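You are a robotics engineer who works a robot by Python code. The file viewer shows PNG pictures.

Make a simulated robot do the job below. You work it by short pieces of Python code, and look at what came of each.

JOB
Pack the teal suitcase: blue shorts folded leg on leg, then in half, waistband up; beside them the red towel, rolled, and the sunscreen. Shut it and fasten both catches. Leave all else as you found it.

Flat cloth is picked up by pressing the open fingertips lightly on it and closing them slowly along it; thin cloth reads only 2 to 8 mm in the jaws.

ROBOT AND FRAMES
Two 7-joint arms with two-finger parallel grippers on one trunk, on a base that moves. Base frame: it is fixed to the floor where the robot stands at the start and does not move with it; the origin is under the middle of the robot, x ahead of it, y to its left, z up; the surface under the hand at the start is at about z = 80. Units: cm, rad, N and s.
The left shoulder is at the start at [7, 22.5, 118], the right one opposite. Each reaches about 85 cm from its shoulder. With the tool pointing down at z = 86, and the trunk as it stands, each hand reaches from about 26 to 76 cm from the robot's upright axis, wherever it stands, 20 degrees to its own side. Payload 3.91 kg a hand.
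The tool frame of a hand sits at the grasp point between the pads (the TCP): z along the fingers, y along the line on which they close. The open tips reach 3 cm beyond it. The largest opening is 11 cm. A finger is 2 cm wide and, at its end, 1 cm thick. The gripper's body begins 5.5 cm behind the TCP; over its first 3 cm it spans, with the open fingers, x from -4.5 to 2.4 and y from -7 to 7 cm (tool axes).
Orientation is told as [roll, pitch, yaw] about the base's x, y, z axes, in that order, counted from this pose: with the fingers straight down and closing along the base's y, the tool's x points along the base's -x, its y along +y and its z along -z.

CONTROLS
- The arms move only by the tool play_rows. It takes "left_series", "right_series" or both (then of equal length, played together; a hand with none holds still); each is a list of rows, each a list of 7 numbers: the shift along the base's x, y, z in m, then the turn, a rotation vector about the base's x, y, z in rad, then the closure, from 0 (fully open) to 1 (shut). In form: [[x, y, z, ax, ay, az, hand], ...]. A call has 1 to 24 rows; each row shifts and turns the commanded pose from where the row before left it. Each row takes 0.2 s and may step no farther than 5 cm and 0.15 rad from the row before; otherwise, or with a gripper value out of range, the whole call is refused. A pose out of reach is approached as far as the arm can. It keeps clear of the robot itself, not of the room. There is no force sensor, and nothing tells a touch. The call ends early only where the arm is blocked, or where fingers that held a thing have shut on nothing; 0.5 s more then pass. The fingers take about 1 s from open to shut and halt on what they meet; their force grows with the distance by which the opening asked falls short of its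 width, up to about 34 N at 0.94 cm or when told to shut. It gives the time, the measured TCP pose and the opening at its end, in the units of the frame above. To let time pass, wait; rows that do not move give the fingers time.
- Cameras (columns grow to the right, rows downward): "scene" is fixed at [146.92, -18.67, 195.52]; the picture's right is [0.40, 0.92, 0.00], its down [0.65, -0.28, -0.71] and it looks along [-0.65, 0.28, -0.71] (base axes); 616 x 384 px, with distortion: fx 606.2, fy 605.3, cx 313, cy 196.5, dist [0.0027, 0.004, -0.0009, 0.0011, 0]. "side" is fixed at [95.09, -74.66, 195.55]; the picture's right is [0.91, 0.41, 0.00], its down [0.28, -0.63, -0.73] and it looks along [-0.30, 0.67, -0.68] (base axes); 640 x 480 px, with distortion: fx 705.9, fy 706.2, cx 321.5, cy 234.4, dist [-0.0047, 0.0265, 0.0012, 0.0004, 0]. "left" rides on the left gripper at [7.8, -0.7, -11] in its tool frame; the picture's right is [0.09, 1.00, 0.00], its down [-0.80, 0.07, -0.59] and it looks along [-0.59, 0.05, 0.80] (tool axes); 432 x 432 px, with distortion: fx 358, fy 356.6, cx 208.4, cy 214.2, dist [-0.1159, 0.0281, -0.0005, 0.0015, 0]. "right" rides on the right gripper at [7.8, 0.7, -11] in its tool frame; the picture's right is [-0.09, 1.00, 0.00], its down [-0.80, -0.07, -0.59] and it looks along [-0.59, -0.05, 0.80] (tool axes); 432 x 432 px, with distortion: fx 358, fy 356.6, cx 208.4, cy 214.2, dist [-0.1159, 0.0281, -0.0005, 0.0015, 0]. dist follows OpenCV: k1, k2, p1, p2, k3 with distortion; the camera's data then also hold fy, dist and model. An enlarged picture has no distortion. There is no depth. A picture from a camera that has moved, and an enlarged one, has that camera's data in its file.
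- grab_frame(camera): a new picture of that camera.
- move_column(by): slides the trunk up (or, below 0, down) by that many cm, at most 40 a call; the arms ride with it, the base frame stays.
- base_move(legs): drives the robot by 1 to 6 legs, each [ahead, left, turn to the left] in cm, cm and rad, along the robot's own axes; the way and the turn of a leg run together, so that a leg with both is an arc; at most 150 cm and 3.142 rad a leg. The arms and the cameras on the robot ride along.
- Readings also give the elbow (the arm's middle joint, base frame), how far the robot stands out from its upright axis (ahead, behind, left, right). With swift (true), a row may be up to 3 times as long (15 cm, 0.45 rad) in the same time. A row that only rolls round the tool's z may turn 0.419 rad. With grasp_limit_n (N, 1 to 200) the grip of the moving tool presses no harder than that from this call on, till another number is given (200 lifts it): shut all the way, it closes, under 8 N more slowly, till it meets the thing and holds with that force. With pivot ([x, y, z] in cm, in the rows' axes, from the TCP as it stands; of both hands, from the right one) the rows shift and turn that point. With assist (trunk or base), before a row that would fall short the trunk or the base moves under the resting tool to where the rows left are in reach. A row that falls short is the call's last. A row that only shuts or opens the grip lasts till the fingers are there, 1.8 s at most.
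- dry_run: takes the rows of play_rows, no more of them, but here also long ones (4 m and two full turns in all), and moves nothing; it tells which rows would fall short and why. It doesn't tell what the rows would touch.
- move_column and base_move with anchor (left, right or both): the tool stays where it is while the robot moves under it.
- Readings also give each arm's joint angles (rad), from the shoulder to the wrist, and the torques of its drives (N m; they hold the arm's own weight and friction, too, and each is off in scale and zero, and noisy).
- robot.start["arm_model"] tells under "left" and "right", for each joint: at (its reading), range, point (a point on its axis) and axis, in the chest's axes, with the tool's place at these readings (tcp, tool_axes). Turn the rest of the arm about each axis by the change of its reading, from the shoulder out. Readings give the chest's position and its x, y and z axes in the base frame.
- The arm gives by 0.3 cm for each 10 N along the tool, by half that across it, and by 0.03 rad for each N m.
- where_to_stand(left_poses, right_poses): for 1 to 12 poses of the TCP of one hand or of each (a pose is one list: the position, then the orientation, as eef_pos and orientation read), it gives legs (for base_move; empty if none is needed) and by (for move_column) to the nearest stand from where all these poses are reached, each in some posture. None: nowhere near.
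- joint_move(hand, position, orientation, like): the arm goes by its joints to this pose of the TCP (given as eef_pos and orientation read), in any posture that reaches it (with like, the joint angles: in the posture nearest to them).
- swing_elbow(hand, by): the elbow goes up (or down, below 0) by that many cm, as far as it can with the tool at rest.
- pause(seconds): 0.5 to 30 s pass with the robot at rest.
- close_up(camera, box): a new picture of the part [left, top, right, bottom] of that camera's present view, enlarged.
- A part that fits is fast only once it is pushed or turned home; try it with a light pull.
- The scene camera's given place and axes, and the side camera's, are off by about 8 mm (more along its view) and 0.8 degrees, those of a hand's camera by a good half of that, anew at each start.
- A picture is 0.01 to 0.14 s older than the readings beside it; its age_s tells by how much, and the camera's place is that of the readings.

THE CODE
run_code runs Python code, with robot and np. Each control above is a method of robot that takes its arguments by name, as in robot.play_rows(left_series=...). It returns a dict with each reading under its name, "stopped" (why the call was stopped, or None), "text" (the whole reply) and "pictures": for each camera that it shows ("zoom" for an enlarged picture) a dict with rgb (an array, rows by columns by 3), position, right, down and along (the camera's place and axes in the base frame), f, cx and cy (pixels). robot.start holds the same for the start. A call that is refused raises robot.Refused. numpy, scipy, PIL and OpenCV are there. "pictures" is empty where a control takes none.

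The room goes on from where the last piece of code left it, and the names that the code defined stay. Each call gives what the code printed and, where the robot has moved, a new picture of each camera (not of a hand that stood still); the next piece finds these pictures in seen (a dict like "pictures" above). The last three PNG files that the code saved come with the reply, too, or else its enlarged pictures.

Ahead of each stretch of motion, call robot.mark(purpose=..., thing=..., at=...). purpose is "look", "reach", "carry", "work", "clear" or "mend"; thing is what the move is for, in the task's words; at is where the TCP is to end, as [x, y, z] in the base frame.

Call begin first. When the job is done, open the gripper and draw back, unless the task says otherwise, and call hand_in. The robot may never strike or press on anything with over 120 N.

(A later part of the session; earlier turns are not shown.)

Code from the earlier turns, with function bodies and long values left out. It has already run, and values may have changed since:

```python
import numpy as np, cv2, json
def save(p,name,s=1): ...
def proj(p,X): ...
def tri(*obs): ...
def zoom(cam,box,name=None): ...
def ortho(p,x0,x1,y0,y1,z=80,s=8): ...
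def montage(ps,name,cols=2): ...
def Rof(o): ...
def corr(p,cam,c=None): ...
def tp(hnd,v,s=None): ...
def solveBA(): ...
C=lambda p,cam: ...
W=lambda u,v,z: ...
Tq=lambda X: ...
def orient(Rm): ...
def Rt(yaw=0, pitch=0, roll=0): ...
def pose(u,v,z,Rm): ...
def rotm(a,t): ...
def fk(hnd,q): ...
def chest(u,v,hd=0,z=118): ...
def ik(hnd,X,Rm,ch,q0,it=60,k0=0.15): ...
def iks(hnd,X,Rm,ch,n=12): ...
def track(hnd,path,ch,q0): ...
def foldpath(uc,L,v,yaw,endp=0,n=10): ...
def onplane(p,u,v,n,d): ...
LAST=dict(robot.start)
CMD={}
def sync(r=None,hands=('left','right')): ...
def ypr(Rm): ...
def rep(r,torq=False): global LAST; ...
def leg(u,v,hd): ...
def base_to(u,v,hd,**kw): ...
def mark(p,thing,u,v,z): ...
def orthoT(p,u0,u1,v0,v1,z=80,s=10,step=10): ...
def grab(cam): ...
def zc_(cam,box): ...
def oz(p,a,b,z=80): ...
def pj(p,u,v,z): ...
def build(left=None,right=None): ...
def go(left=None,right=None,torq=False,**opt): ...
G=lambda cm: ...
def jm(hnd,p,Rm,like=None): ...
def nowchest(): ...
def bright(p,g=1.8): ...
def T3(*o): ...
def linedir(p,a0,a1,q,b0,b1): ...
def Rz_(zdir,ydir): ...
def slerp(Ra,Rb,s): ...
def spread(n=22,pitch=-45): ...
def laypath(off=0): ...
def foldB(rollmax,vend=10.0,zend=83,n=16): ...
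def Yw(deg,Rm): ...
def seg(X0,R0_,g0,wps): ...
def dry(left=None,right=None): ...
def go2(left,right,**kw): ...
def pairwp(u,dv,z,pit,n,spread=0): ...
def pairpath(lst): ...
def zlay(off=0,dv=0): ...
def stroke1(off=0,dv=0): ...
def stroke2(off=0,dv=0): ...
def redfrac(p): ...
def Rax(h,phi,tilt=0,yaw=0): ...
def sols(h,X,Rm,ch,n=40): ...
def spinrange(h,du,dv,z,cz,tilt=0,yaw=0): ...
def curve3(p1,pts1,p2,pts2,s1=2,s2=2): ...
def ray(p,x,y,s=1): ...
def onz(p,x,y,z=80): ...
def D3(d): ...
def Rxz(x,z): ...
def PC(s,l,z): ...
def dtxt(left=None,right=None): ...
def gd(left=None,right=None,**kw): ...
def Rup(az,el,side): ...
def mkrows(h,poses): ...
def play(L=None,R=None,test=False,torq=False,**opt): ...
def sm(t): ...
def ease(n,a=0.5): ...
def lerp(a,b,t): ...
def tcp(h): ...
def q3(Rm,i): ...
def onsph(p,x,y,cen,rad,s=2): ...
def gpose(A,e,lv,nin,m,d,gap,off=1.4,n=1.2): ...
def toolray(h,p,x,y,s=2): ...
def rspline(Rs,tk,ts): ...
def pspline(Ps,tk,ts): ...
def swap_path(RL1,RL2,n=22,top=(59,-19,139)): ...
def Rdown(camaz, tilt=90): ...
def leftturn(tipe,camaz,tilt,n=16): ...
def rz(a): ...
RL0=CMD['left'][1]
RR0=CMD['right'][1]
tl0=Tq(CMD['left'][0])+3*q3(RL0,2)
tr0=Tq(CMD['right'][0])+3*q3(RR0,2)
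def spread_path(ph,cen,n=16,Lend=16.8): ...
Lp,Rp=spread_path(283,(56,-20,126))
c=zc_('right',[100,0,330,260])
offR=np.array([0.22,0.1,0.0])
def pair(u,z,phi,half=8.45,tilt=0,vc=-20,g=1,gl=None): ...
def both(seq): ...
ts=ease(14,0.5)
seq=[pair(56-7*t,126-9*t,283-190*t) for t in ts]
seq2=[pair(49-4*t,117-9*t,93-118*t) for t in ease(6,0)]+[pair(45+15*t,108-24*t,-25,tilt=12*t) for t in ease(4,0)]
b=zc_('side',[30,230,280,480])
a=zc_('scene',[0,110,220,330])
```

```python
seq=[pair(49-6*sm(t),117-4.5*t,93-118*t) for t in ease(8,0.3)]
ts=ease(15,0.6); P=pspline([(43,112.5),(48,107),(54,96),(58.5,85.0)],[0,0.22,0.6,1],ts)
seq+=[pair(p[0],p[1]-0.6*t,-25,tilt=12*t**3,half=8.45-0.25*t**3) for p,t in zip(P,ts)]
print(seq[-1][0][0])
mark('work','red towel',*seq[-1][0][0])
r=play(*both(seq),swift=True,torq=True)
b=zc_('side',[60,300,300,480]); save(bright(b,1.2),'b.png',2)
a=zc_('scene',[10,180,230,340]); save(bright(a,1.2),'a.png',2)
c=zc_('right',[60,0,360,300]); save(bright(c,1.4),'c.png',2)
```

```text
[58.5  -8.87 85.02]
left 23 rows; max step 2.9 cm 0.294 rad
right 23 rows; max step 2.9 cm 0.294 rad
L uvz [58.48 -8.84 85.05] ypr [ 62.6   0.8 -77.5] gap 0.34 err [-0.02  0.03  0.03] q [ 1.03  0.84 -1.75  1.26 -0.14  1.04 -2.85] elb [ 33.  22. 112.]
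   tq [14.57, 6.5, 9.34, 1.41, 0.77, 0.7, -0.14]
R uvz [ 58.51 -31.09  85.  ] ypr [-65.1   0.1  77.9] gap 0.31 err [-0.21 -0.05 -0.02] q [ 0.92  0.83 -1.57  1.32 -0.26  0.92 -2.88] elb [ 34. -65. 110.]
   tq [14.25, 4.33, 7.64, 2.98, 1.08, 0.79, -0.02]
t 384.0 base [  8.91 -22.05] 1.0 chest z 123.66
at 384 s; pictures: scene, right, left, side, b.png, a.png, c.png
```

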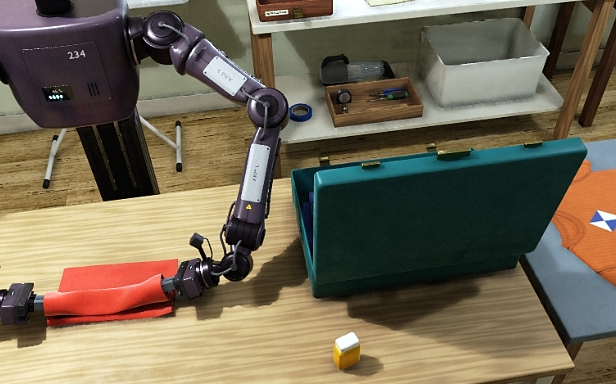

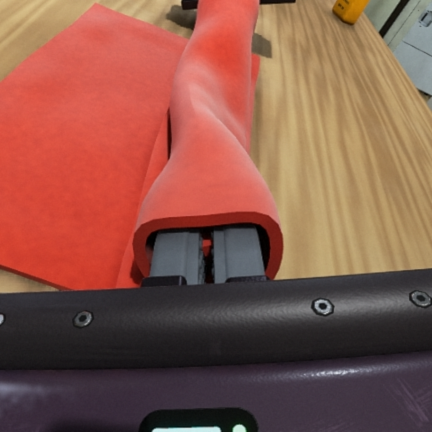

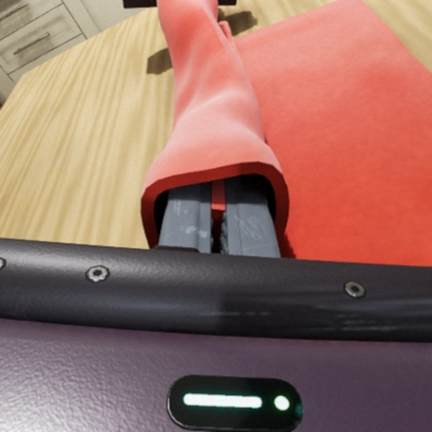

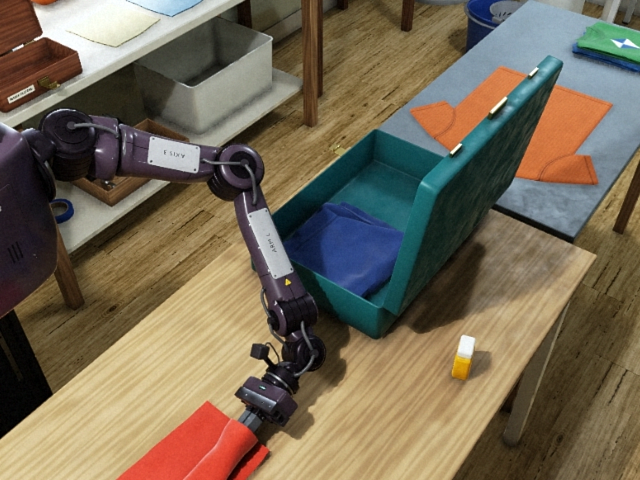

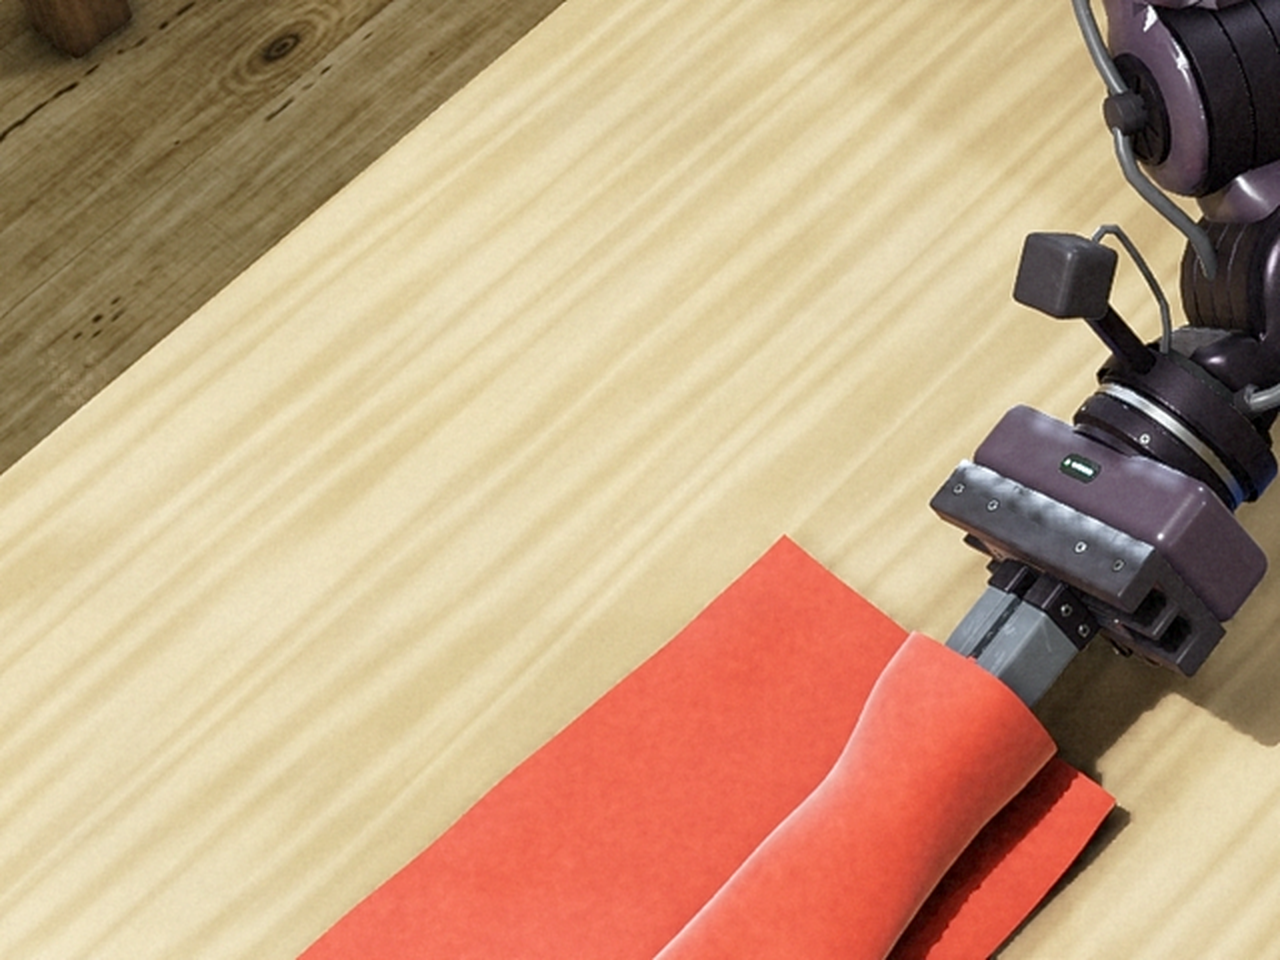

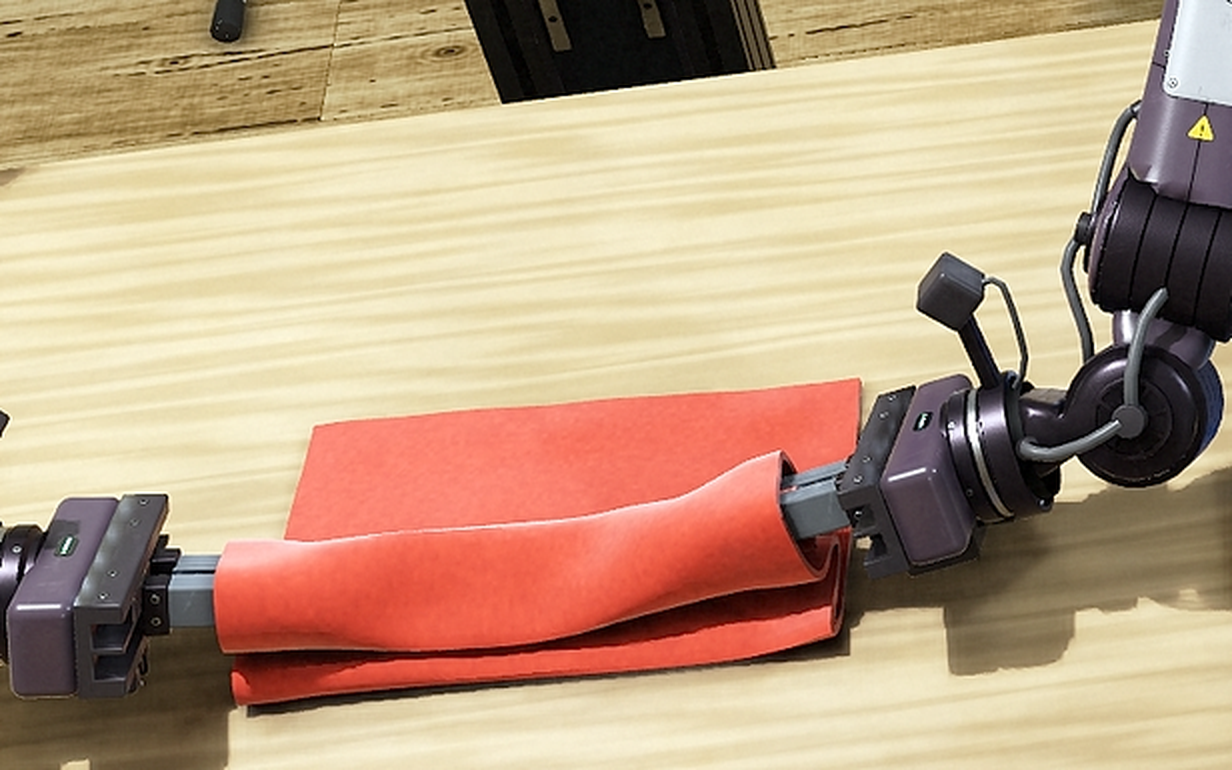

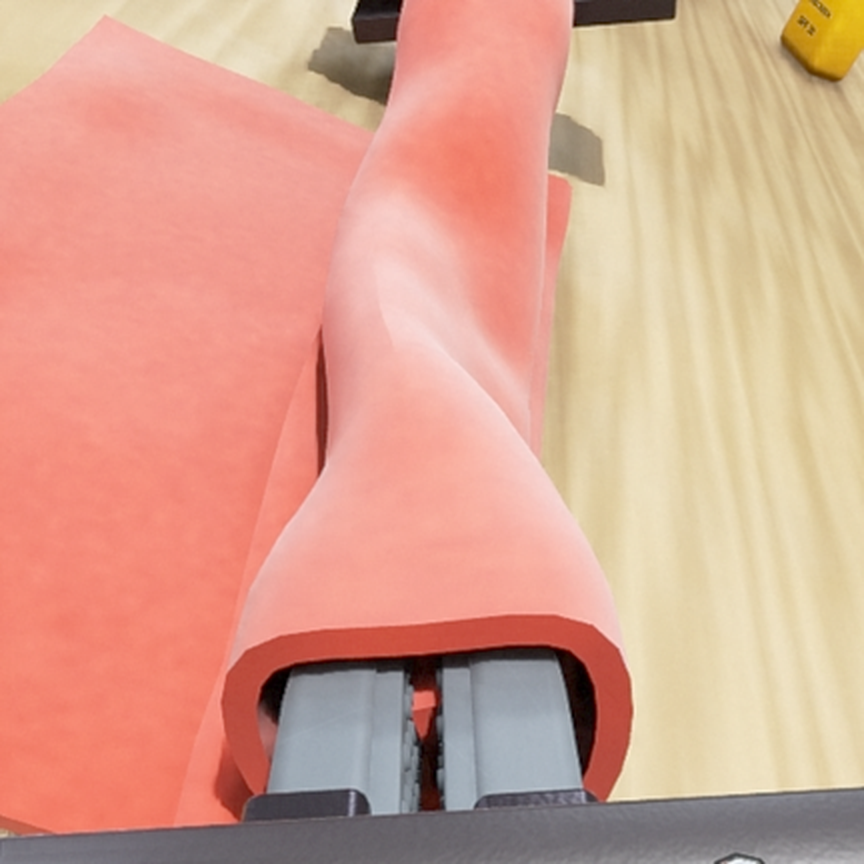

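```python
print('tail corners',oz(a,860/2,379/2,80.4),oz(a,314/2,427/2,80.4))
print('far fold',T3((a,836,637,2),(b,1114,803,2)),oz(a,235/2,703/2,80.8))
ts=ease(8,1)
seq=[pair(58.5+8.5*t,84.4+1.2*np.sin(np.pi*t),-25,tilt=12,half=8.2,vc=-20-3*t) for t in ts]
play(*both(seq),test=True)
```

```text
tail corners [46.92 -4.72 80.4 ] [ 44.94 -32.24  80.4 ]
far fold (array([63.07, -6.02, 80.82]), [0.02, 0.02]) [ 61.64 -33.81  80.8 ]
left 8 rows; max step 1.7 cm 0.000 rad
right 8 rows; max step 1.7 cm 0.000 rad
every row is in reach
at 384 s; pictures: scene, side
```

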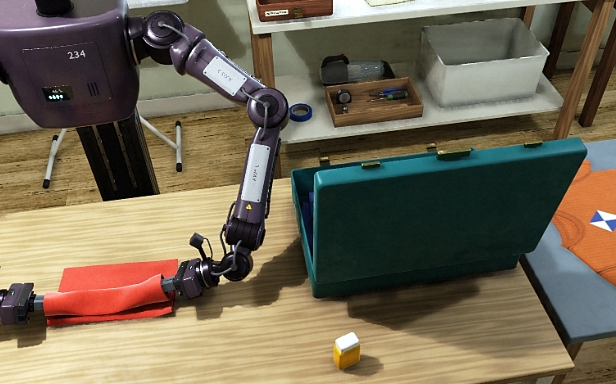

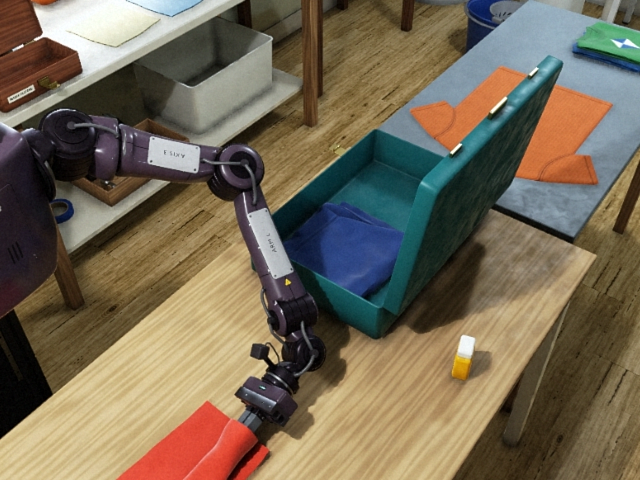

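```python
ts=ease(4,1)
seq=[pair(58.5+3*t,84.4+1.6*t,-25,tilt=12-4*t,half=8.2+0.1*t,vc=-20-3*t) for t in ts]
mark('work','red towel',70.5,-12,86)
r=play(*both(seq))
base_to(18,-22.05,1.0)
a=zc_('scene',[10,220,230,380]); save(bright(a,1.2),'a.png',2)
c=zc_('right',[0,0,360,300]); save(bright(c,1.2),'c.png',2)
```

```text
left 4 rows; max step 1.5 cm 0.024 rad
right 4 rows; max step 1.6 cm 0.024 rad
L uvz [ 61.48 -11.75  86.47] ypr [ 62.8   0.8 -81.6] gap 0.34 err [-0.02 -0.02  0.05] q [ 1.01  0.73 -1.68  1.15 -0.12  1.09 -2.79] elb [ 35.  19. 111.]
R uvz [ 61.5  -34.22  86.38] ypr [-65.2  -0.2  82. ] gap 0.31 err [-0.22 -0.05 -0.04] q [ 0.99  0.81 -1.68  1.19 -0.05  1.09 -2.71] elb [ 35. -65. 111.]
t 385.4 base [  8.91 -22.05] 1.0 chest z 123.6
L uvz [ 70.71 -11.75  86.38] ypr [ 62.8   0.8 -81.6] gap 0.34 err [0. 0. 0.] q [ 1.01  0.73 -1.68  1.15 -0.12  1.09 -2.79] elb [ 44.  19. 111.]
R uvz [ 70.71 -34.21  86.28] ypr [-65.3  -0.   82. ] gap 0.31 err [0. 0. 0.] q [ 0.99  0.81 -1.68  1.19 -0.06  1.1  -2.71] elb [ 44. -65. 111.]
t 387.2 base [ 18.23 -22.09] 1.1 chest z 123.6
at 387 s; pictures: scene, right, left, side, a.png, c.png
```

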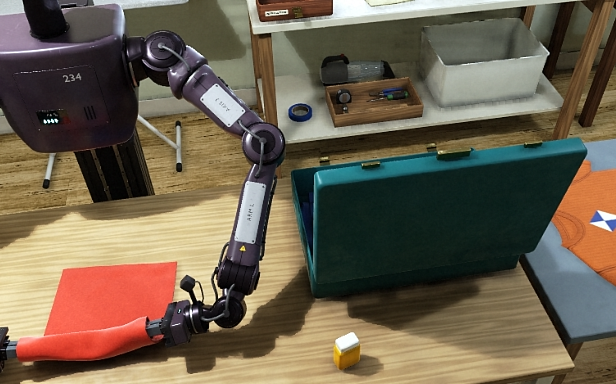

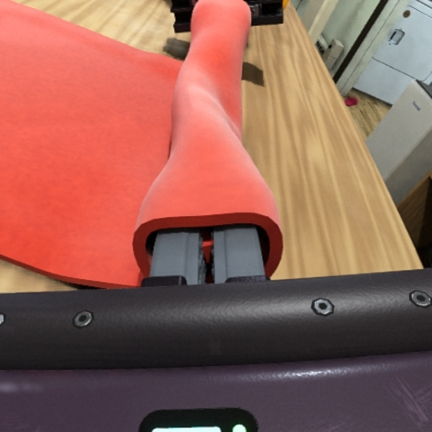

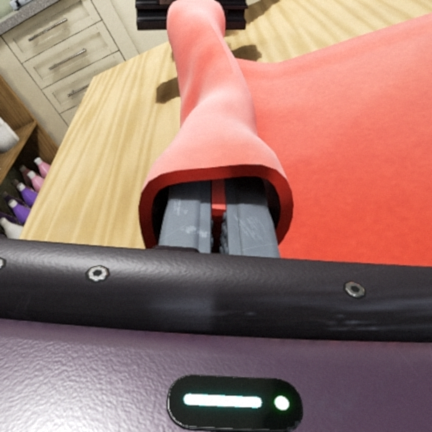

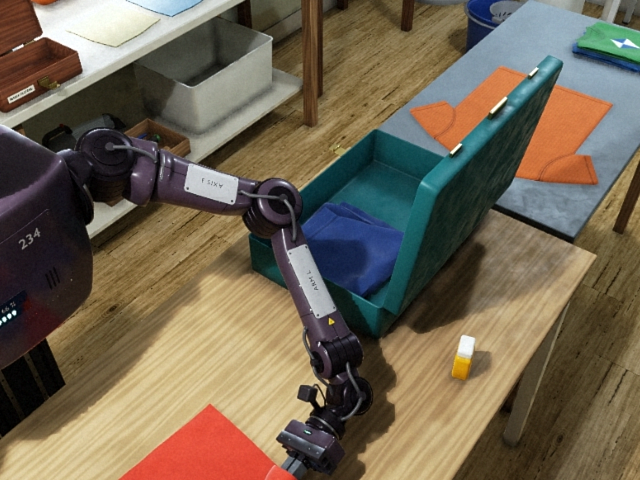

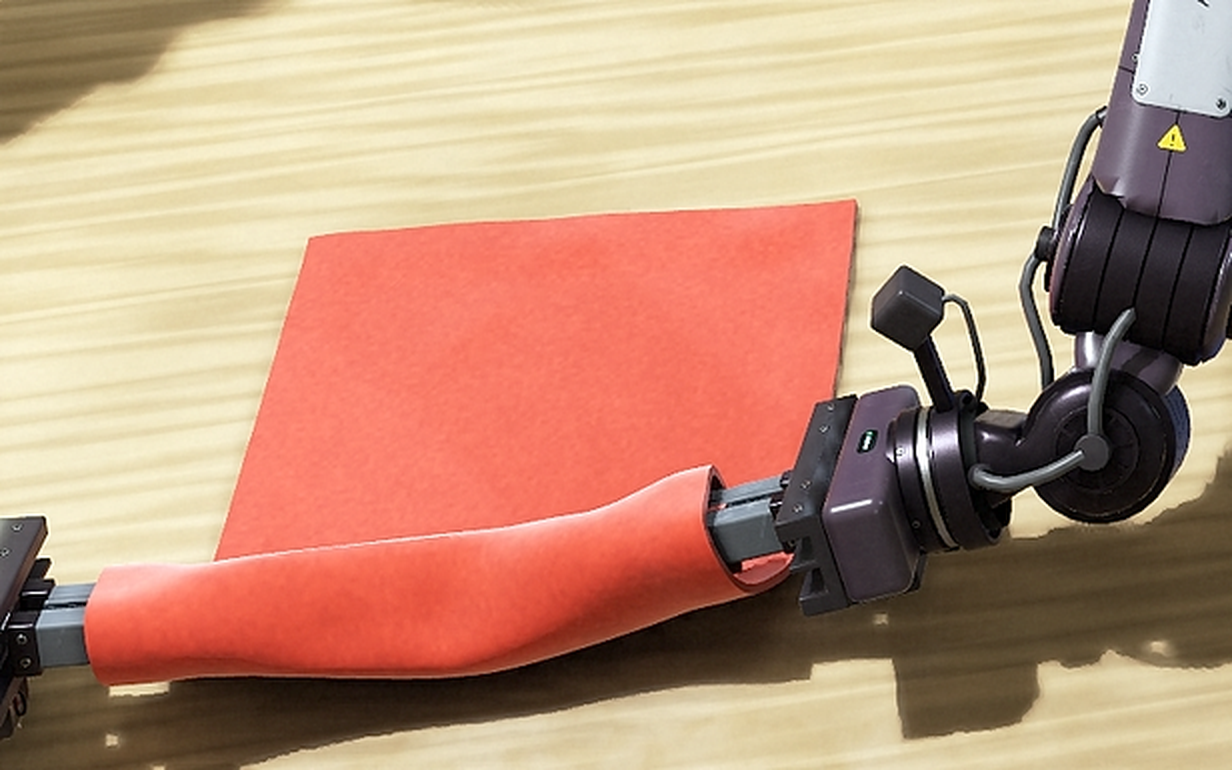

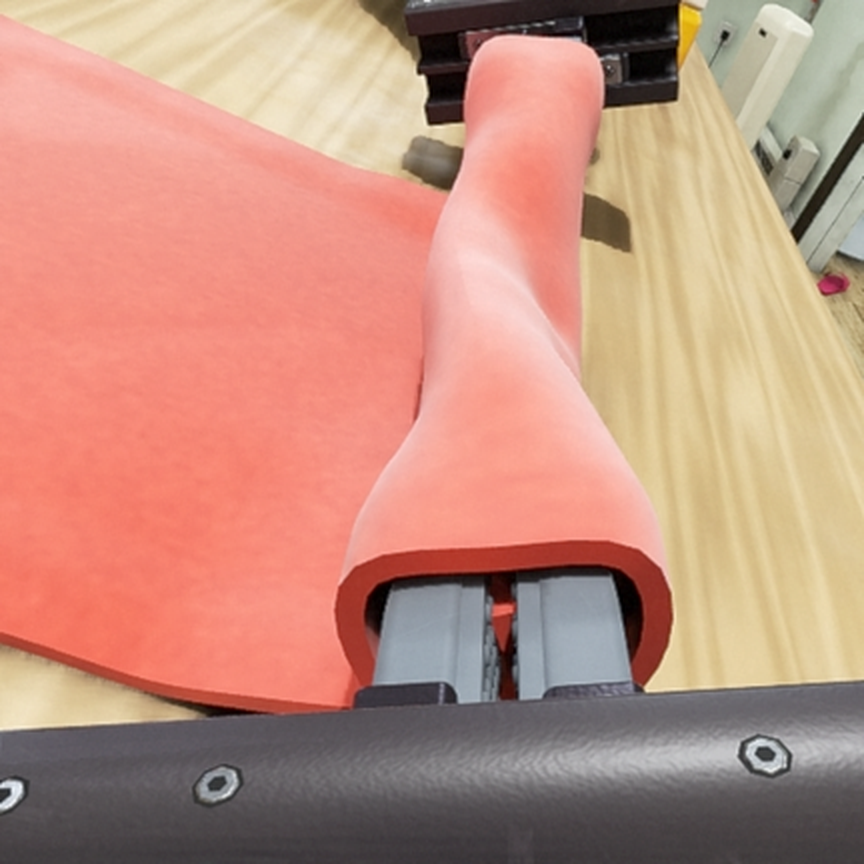

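```python
def tp(h,tip,phi,tilt,g,yaw=0):
    R_=Rax(h,phi,tilt,yaw); return (np.array(tip,float)-3*q3(R_,2),R_,g)
tl=Tq(CMD['left'][0])+3*q3(CMD['left'][1],2); tr=Tq(CMD['right'][0])+3*q3(CMD['right'][1],2); print(tl,tr)
def rewind(h,tip0,phe,depth,n=17):
    s=1 if h=='left' else -1
    out=[tp(h,tip0,-25,12,G(1.3)) for i in range(3)]
    ax=-q3(Rax(h,-25,12),2)
    for t in ease(5,0.5): out.append(tp(h,tip0+ax*(depth+1.8)*t,-25,12,G(1.3)))
    t1=tip0+ax*(depth+1.8); t2=t1+np.array([0,s*1.0,1.0])
    for t in ease(n,0.4):
        k=min(1,t*3.2); out.append(tp(h,lerp(t1,t2,k),-25+(phe+25)*t,12+16*k-6*max(0,(t-0.75)/0.25),G(1.3+6.2*max(0,(t-0.6)/0.4))))
    return out
tr1=tr+np.array([0,0,-1.5]); tl1=tl+np.array([0,0,-1.5])
for phe in (350,340,330,320):
    Rp=rewind('right',tr1,phe,5.2); print(phe); play(None,Rp+[tp('right',tr1+np.array([0,-1,-2]),phe,22,0.5)],test=True)
```

```text
[ 70.67 -14.72  85.94] [ 70.71 -31.24  85.86]
350
right 26 rows; max step 8.2 cm 0.462 rad
every row is in reach
340
right 26 rows; max step 8.2 cm 0.449 rad
every row is in reach
330
right 26 rows; max step 8.2 cm 0.437 rad
every row is in reach
320
right 26 rows; max step 8.2 cm 0.425 rad
every row is in reach
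at 387 s; pictures: scene, side
```

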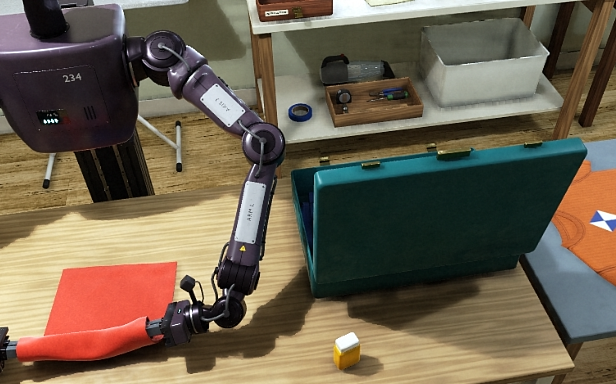

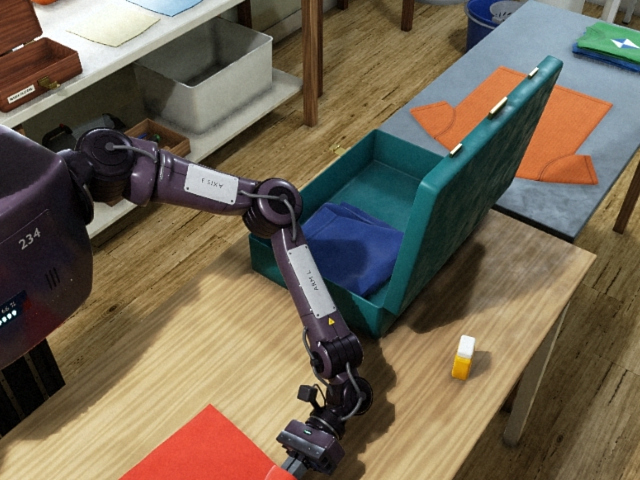

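```python
import itertools
def gpts(g):
    gap=11*(1-g); P=[]
    P+=list(itertools.product((-2.4,2.4),(-7,7),(-5.5,-8.5)))
    P+=list(itertools.product((-4.5,),(-2,2),(-5.5,-9)))
    P+=list(itertools.product((10.5,),(-2.8,2.8),(-9.5,-13.5)))
    P+=list(itertools.product((-1,1),(-gap/2-1,gap/2+1),(3,)))
    P+=list(itertools.product((-1,1),(-gap/2-1.8,gap/2+1.8),(0.6,)))
    return np.array(P,float)
def minz(poses):
    out=[]
    for p,R_,g in poses:
        z=min((p[2]+gpts(g)@R_[2]).min(), p[2]-19*R_[2,2]-6); out.append(z-80.05)
    return np.round(out,1)
Rp=rewind('right',tr1,348,5.2,19)
pre=[tp('right',lerp(tr,tr1,t),-25,8+4*t,1) for t in (0.4,0.85,1)]
Lp=[tp('left',lerp(tl,tl1,t),-25,8+4*t,1) for t in (0.4,0.85,1)]
Rp=pre+Rp; Lp=Lp+[Lp[-1]]*(len(Rp)-3)
print(minz(Rp)); assert minz(Rp).min()>0.4
mark('work','red towel',*Rp[-1][0])
r=play(Lp[:11],Rp[:11])
c0=zc_('right',[0,0,432,330]); save(bright(c0,1.2),'c0.png',2)
r=play(None,Rp[11:],swift=True)
a=zc_('scene',[0,250,220,384]); save(bright(a,1.2),'a.png',2)
c=zc_('right',[0,0,432,330]); save(bright(c,1.2),'c.png',2)
```

```text
[1.6 1.2 1.1 1.1 1.1 1.1 1.3 1.6 2.  2.3 2.5 3.2 3.9 4.1 3.5 3.3 4.  4.3
 4.5 3.4 3.1 3.  3.9 4.3 4.  3.6 3.4 3.6 4.2 4.9]
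left 11 rows; max step 0.6 cm 0.046 rad
right 11 rows; max step 1.7 cm 0.031 rad
L uvz [ 70.67 -11.73  85.16] ypr [ 65.    0.  -77.9] gap 0.34 err [0.   0.06 0.1 ] q [ 1.03  0.73 -1.71  1.16 -0.15  1.03 -2.77] elb [ 44.  19. 111.]
R uvz [ 70.59 -40.95  86.55] ypr [-65.1  -0.1  78. ] gap 1.3 err [-0.12  0.07  0.11] q [ 1.06  0.9  -1.76  1.16 -0.09  1.18 -2.74] elb [ 43. -67. 114.]
t 390.8 base [ 18.25 -22.08] 1.1 chest z 123.6
right 19 rows; max step 0.3 cm 0.411 rad
L uvz [ 70.63 -11.74  85.16] ypr [ 65.    0.  -77.9] gap 0.34 err [-0.03  0.04  0.1 ] q [ 1.03  0.73 -1.71  1.16 -0.15  1.03 -2.77] elb [ 44.  19. 111.]
R uvz [ 70.66 -41.75  88.01] ypr [-77.9   0.1  67.9] gap 7.5 err [-0.05  0.12  0.07] q [ 0.78  0.77 -0.85  1.02 -1.34  0.69  2.93] elb [ 42. -64. 108.]
t 395.1 base [ 18.24 -22.08] 1.1 chest z 123.65
at 395 s; pictures: scene, right, left, side, c0.png, a.png, c.png
```

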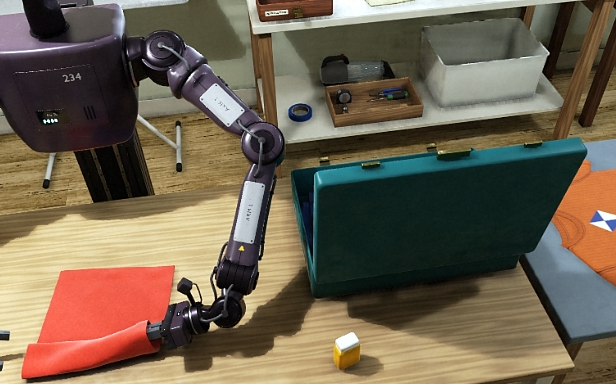

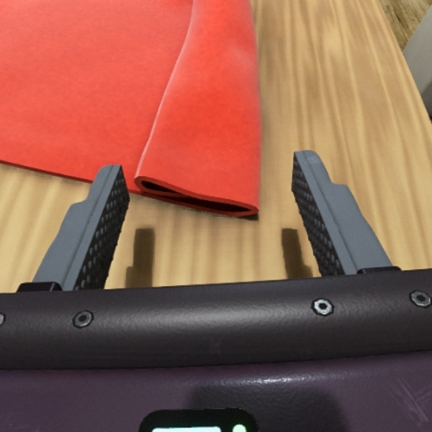

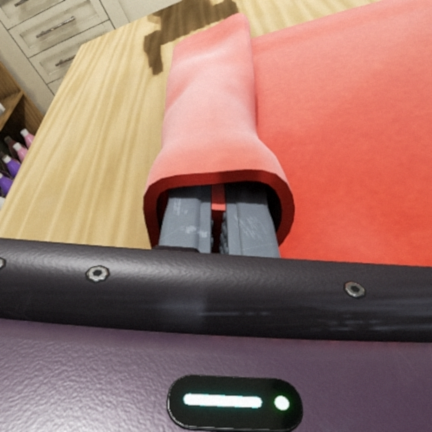

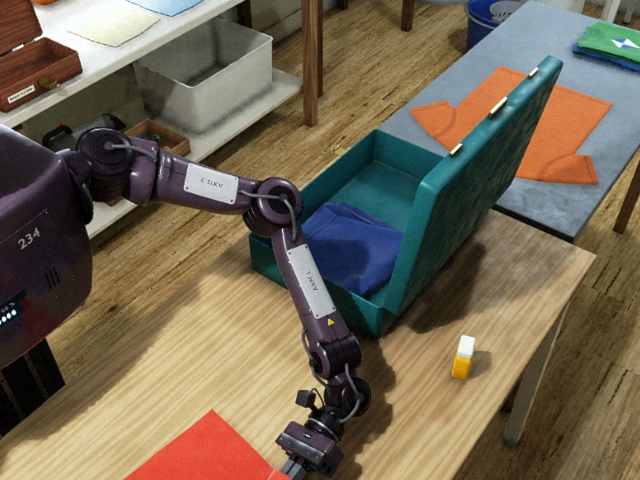

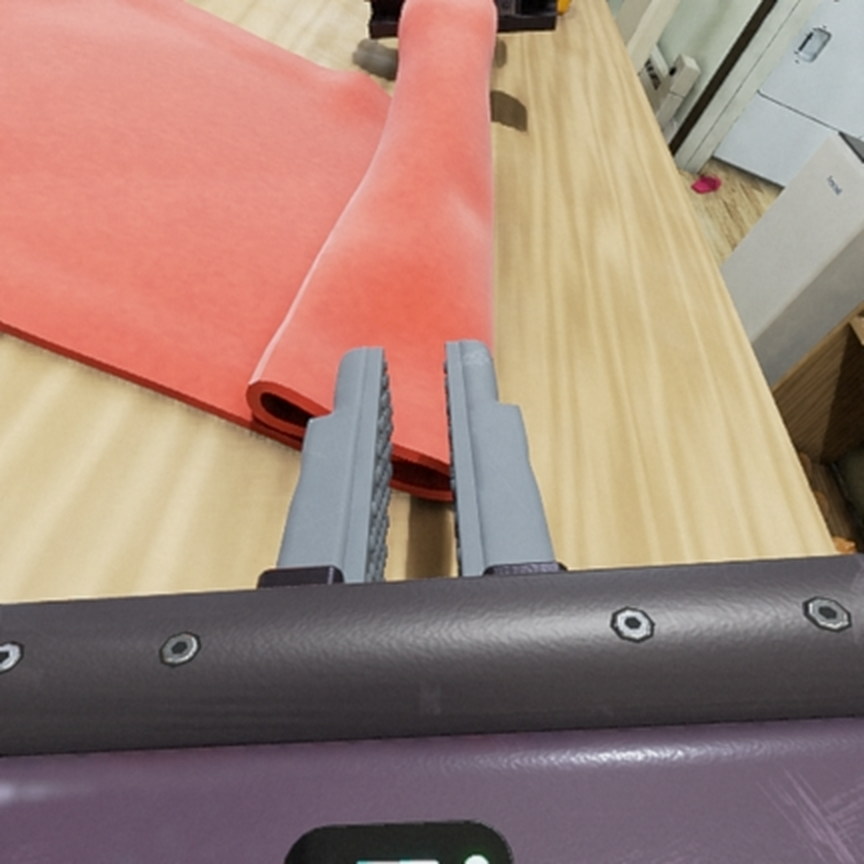

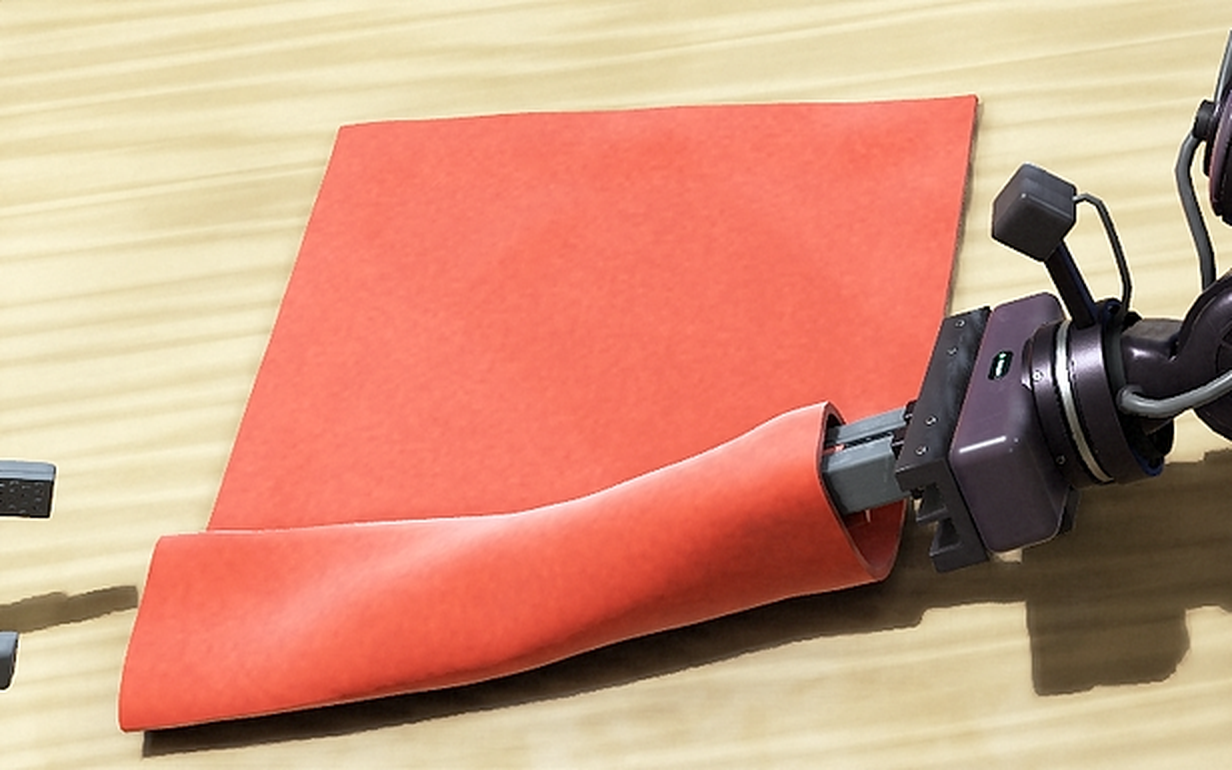

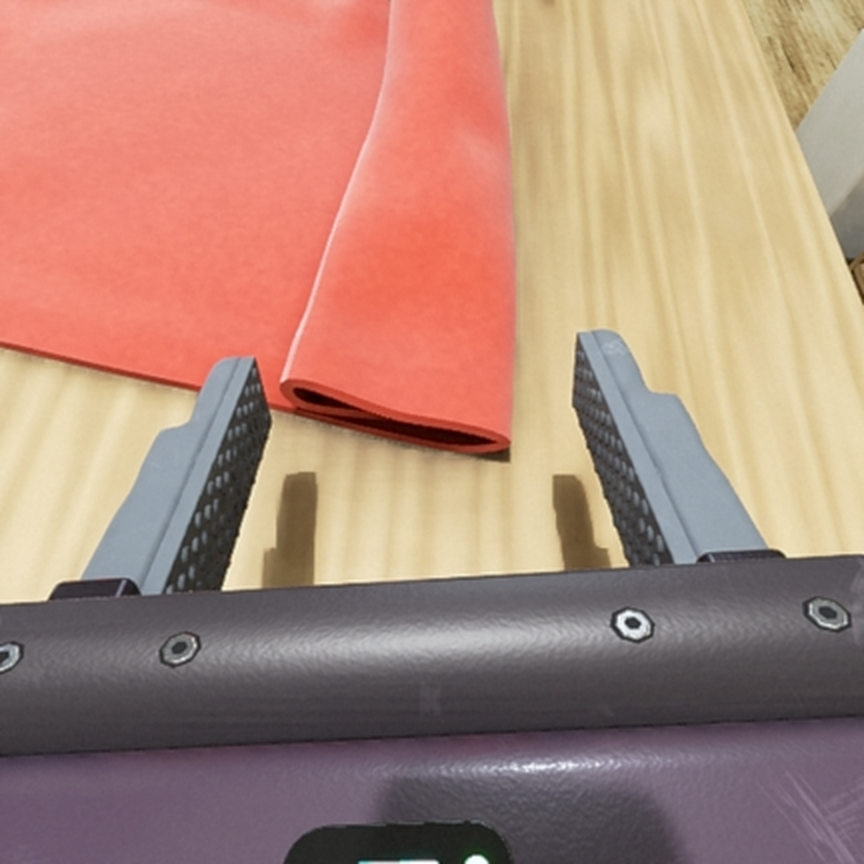

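```python
z1=zc_('right',[110,150,290,260]); save(bright(z1,1.2),'z1.png',2)
print('near',T3((c,284,386,2),(a,160,537,2))); print('far',T3((c,511,443,2),(a,122,727,2)))
print('far edge further in',oz(c,516/2,300/2,80.7),oz(c,513/2,200/2,80.9),'near edge',oz(c,310/2,300/2,81.7),oz(c,345/2,200/2,81.8))
print('tail edge',oz(c,0,343/2,80.4),oz(c,200/2,385/2,80.4),oz(a,340/2,127/2,80.4),oz(a,976/2,96/2,80.4))
for ph,ti,yw in [(355,26,0),(360,26,0),(363,26,0),(363,30,0),(363,26,-8),(363,26,8)]:
    print(ph,ti,yw,dtxt(right=[(*tp('right',(70.5,-34,81.3),ph,ti,0.3,yw),5)])[:110])
```

```text
near (array([ 66.79, -36.58,  82.42]), [0.03, 0.03])
far (array([ 74.26, -37.15,  81.37]), [0.02, 0.02])
far edge further in [ 74.8  -29.95  80.7 ] [ 74.8  -24.14  80.9 ] near edge [ 66.98 -32.15  81.7 ] [ 67.66 -26.68  81.8 ]
tail edge [ 56.64 -34.55  80.4 ] [ 63.6  -35.43  80.4 ] [ 45.51 -32.94  80.4 ] [48.91 -5.56 80.4 ]
355 26 0 every row is in reach

360 26 0 every row is in reach

363 26 0 right hand would fall short: row 5 (row 5: joint 5, 7 at its end (1 is at the shoulder); short by 0.7 cm and 0
363 30 0 right hand would fall short: row 4, 5 (row 4: joint 5, 7 at its end (1 is at the shoulder); short by 1.1 cm an
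363 26 -8 right hand would fall short: row 4, 5 (row 4: joint 5, 7 at its end (1 is at the shoulder); short by 1.2 cm an
363 26 8 every row is in reach
at 395 s; pictures: scene, side, z1.png
```

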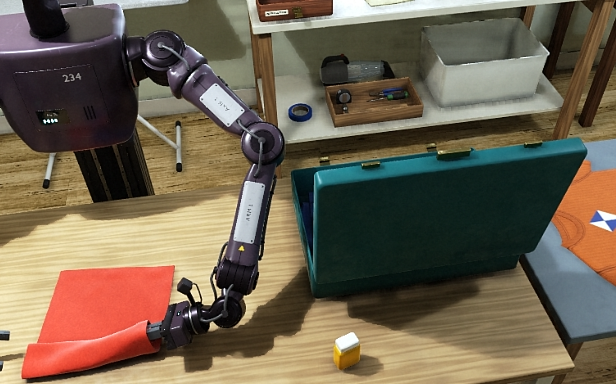

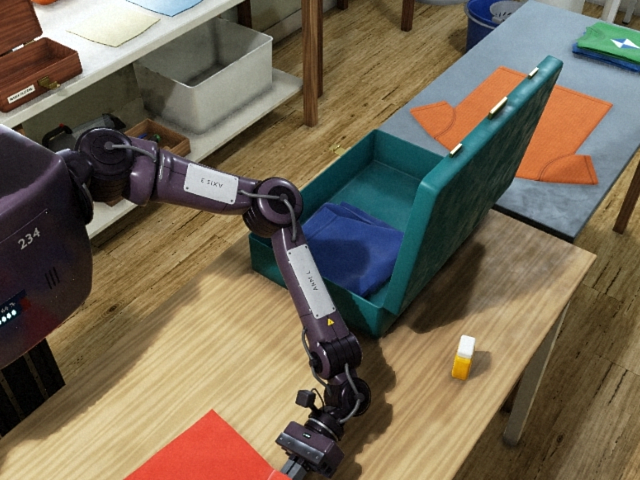

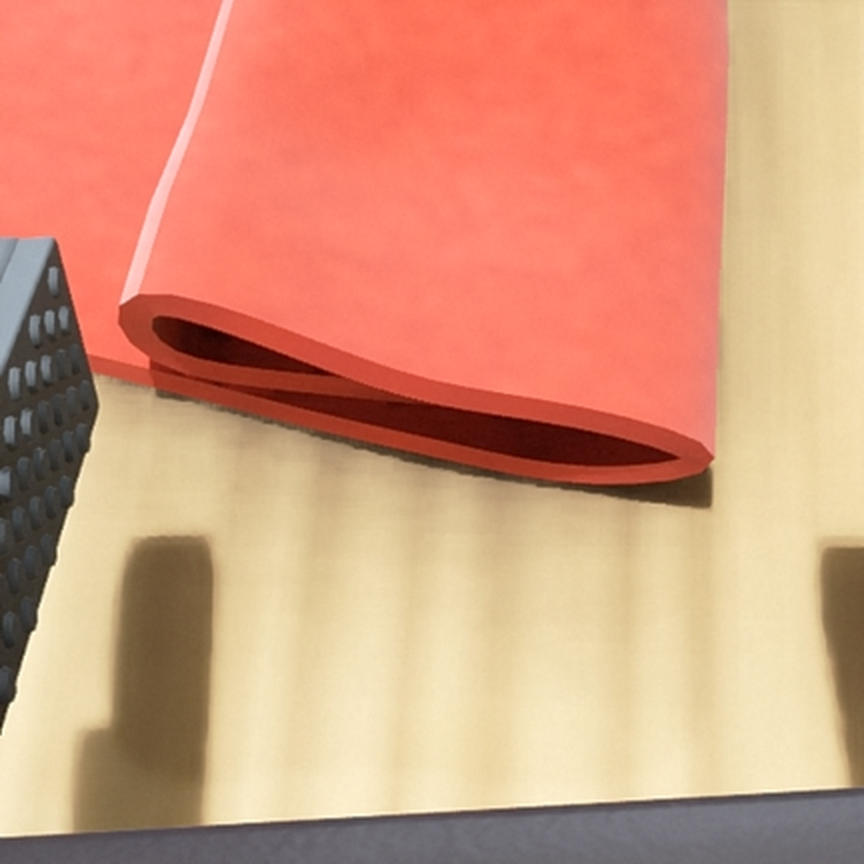

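```python
tr=Tq(CMD['right'][0])+3*q3(CMD['right'][1],2); print(tr, LAST['right_finger_gap'], LAST['time_s'])
ts=ease(6,0.7); P=pspline([tr,(70.65,-36.2,84.3),(70.6,-33.4,81.6)],[0,0.5,1],ts)
Rp=[tp('right',p,348+11*t,22+4*t,G(7.5+2.2*min(1,2.5*t))) for p,t in zip(P,ts)]
Rp+=[tp('right',(70.6+1.4*t,-33.4,81.6),359,26,G(9.7-7.2*t)) for t in ease(10,0.2)]
print(minz(Rp)); assert minz(Rp).min()>0.2
mark('work','red towel',*Rp[-1][0])
r=play(None,Rp[:6],torq=True)
z0=zc_('right',[40,80,380,300]); save(bright(z0,1.2),'z0.png',2)
```

```text
[ 70.71 -39.09  86.82] 7.5 395.1
[4.5 3.7 2.7 1.8 1.  0.6 0.6 0.6 0.6 0.6 0.6 0.6 0.6 0.6 0.6 0.6]
right 6 rows; max step 1.7 cm 0.045 rad
L uvz [ 70.63 -11.7   85.18] ypr [ 65.   -0.1 -78. ] gap 0.34 err [-0.03  0.08  0.12] q [ 1.03  0.73 -1.71  1.16 -0.15  1.03 -2.77] elb [ 44.  19. 111.]
   tq [14.32, 4.01, 10.12, 1.24, 0.97, 0.86, -0.09]
R uvz [ 70.53 -36.02  82.96] ypr [-88.8   0.2  63.9] gap 9.67 err [-0.07  0.07  0.04] q [ 0.64  0.54 -0.55  0.91 -1.43  0.29  3.01] elb [ 43. -59. 104.]
   tq [14.3, 3.95, 4.93, 5.86, -0.1, 0.9, 0.06]
t 396.8 base [ 18.25 -22.08] 1.1 chest z 123.62
at 397 s; pictures: scene, right, side, z0.png
```

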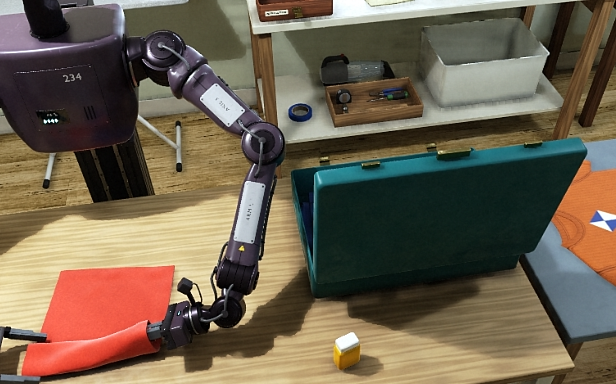

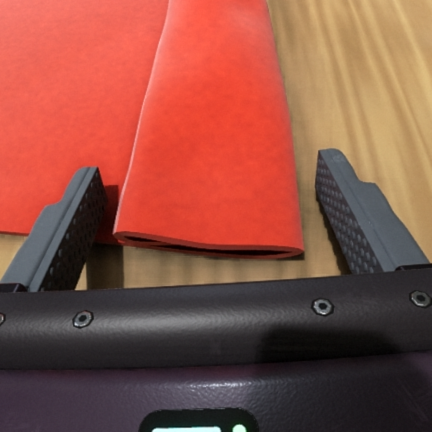

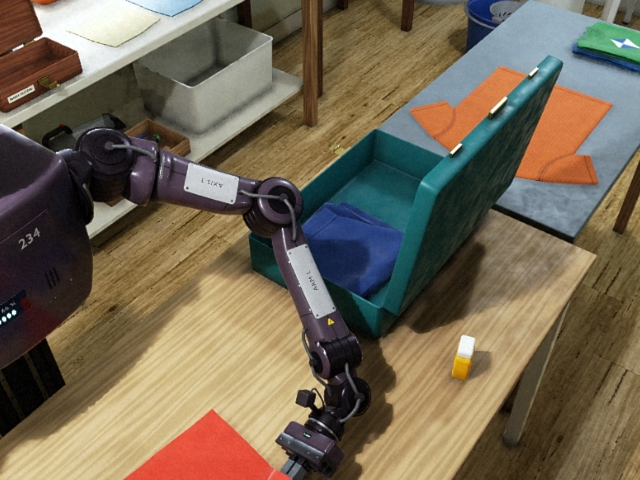

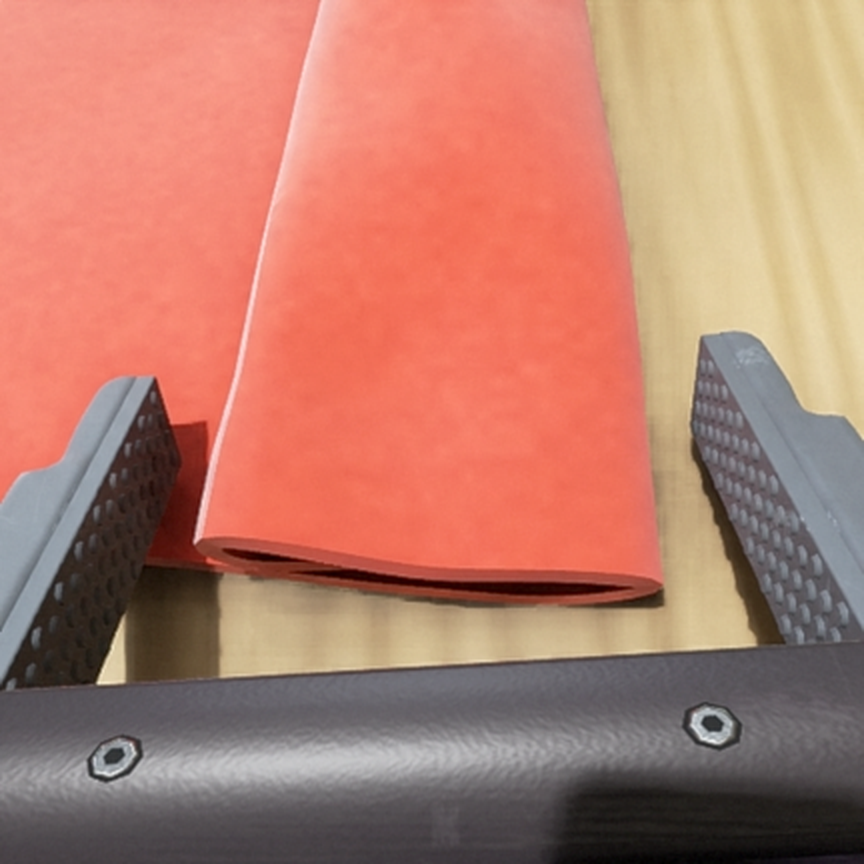

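```python
Rp=[tp('right',(70.6+1.2*t,-33.2,81.55),358,26,G(9.7-6.9*t)) for t in ease(10,0.2)]
r=play(None,Rp,torq=True)
z0=zc_('right',[60,40,360,300]); save(bright(z0,1.2),'z0.png',2)
a=zc_('scene',[0,290,170,384]); save(bright(a,1.2),'a.png',2)
```

```text
right 10 rows; max step 0.2 cm 0.017 rad
L uvz [ 70.62 -11.71  85.17] ypr [ 65.    0.  -77.9] gap 0.34 err [-0.04  0.08  0.11] q [ 1.03  0.73 -1.71  1.16 -0.15  1.03 -2.77] elb [ 44.  19. 111.]
   tq [15.35, 4.44, 9.73, 1.23, 0.94, 0.86, -0.02]
R uvz [ 71.73 -35.8   82.93] ypr [-88.   -0.   63.8] gap 2.82 err [-0.07  0.1   0.06] q [ 0.7   0.54 -0.65  0.86 -1.39  0.36  3.  ] elb [ 44. -59. 104.]
   tq [15.05, 4.37, 5.15, 5.51, -0.16, 0.9, 0.06]
t 399.2 base [ 18.24 -22.08] 1.1 chest z 123.54
at 399 s; pictures: scene, right, side, z0.png, a.png
```

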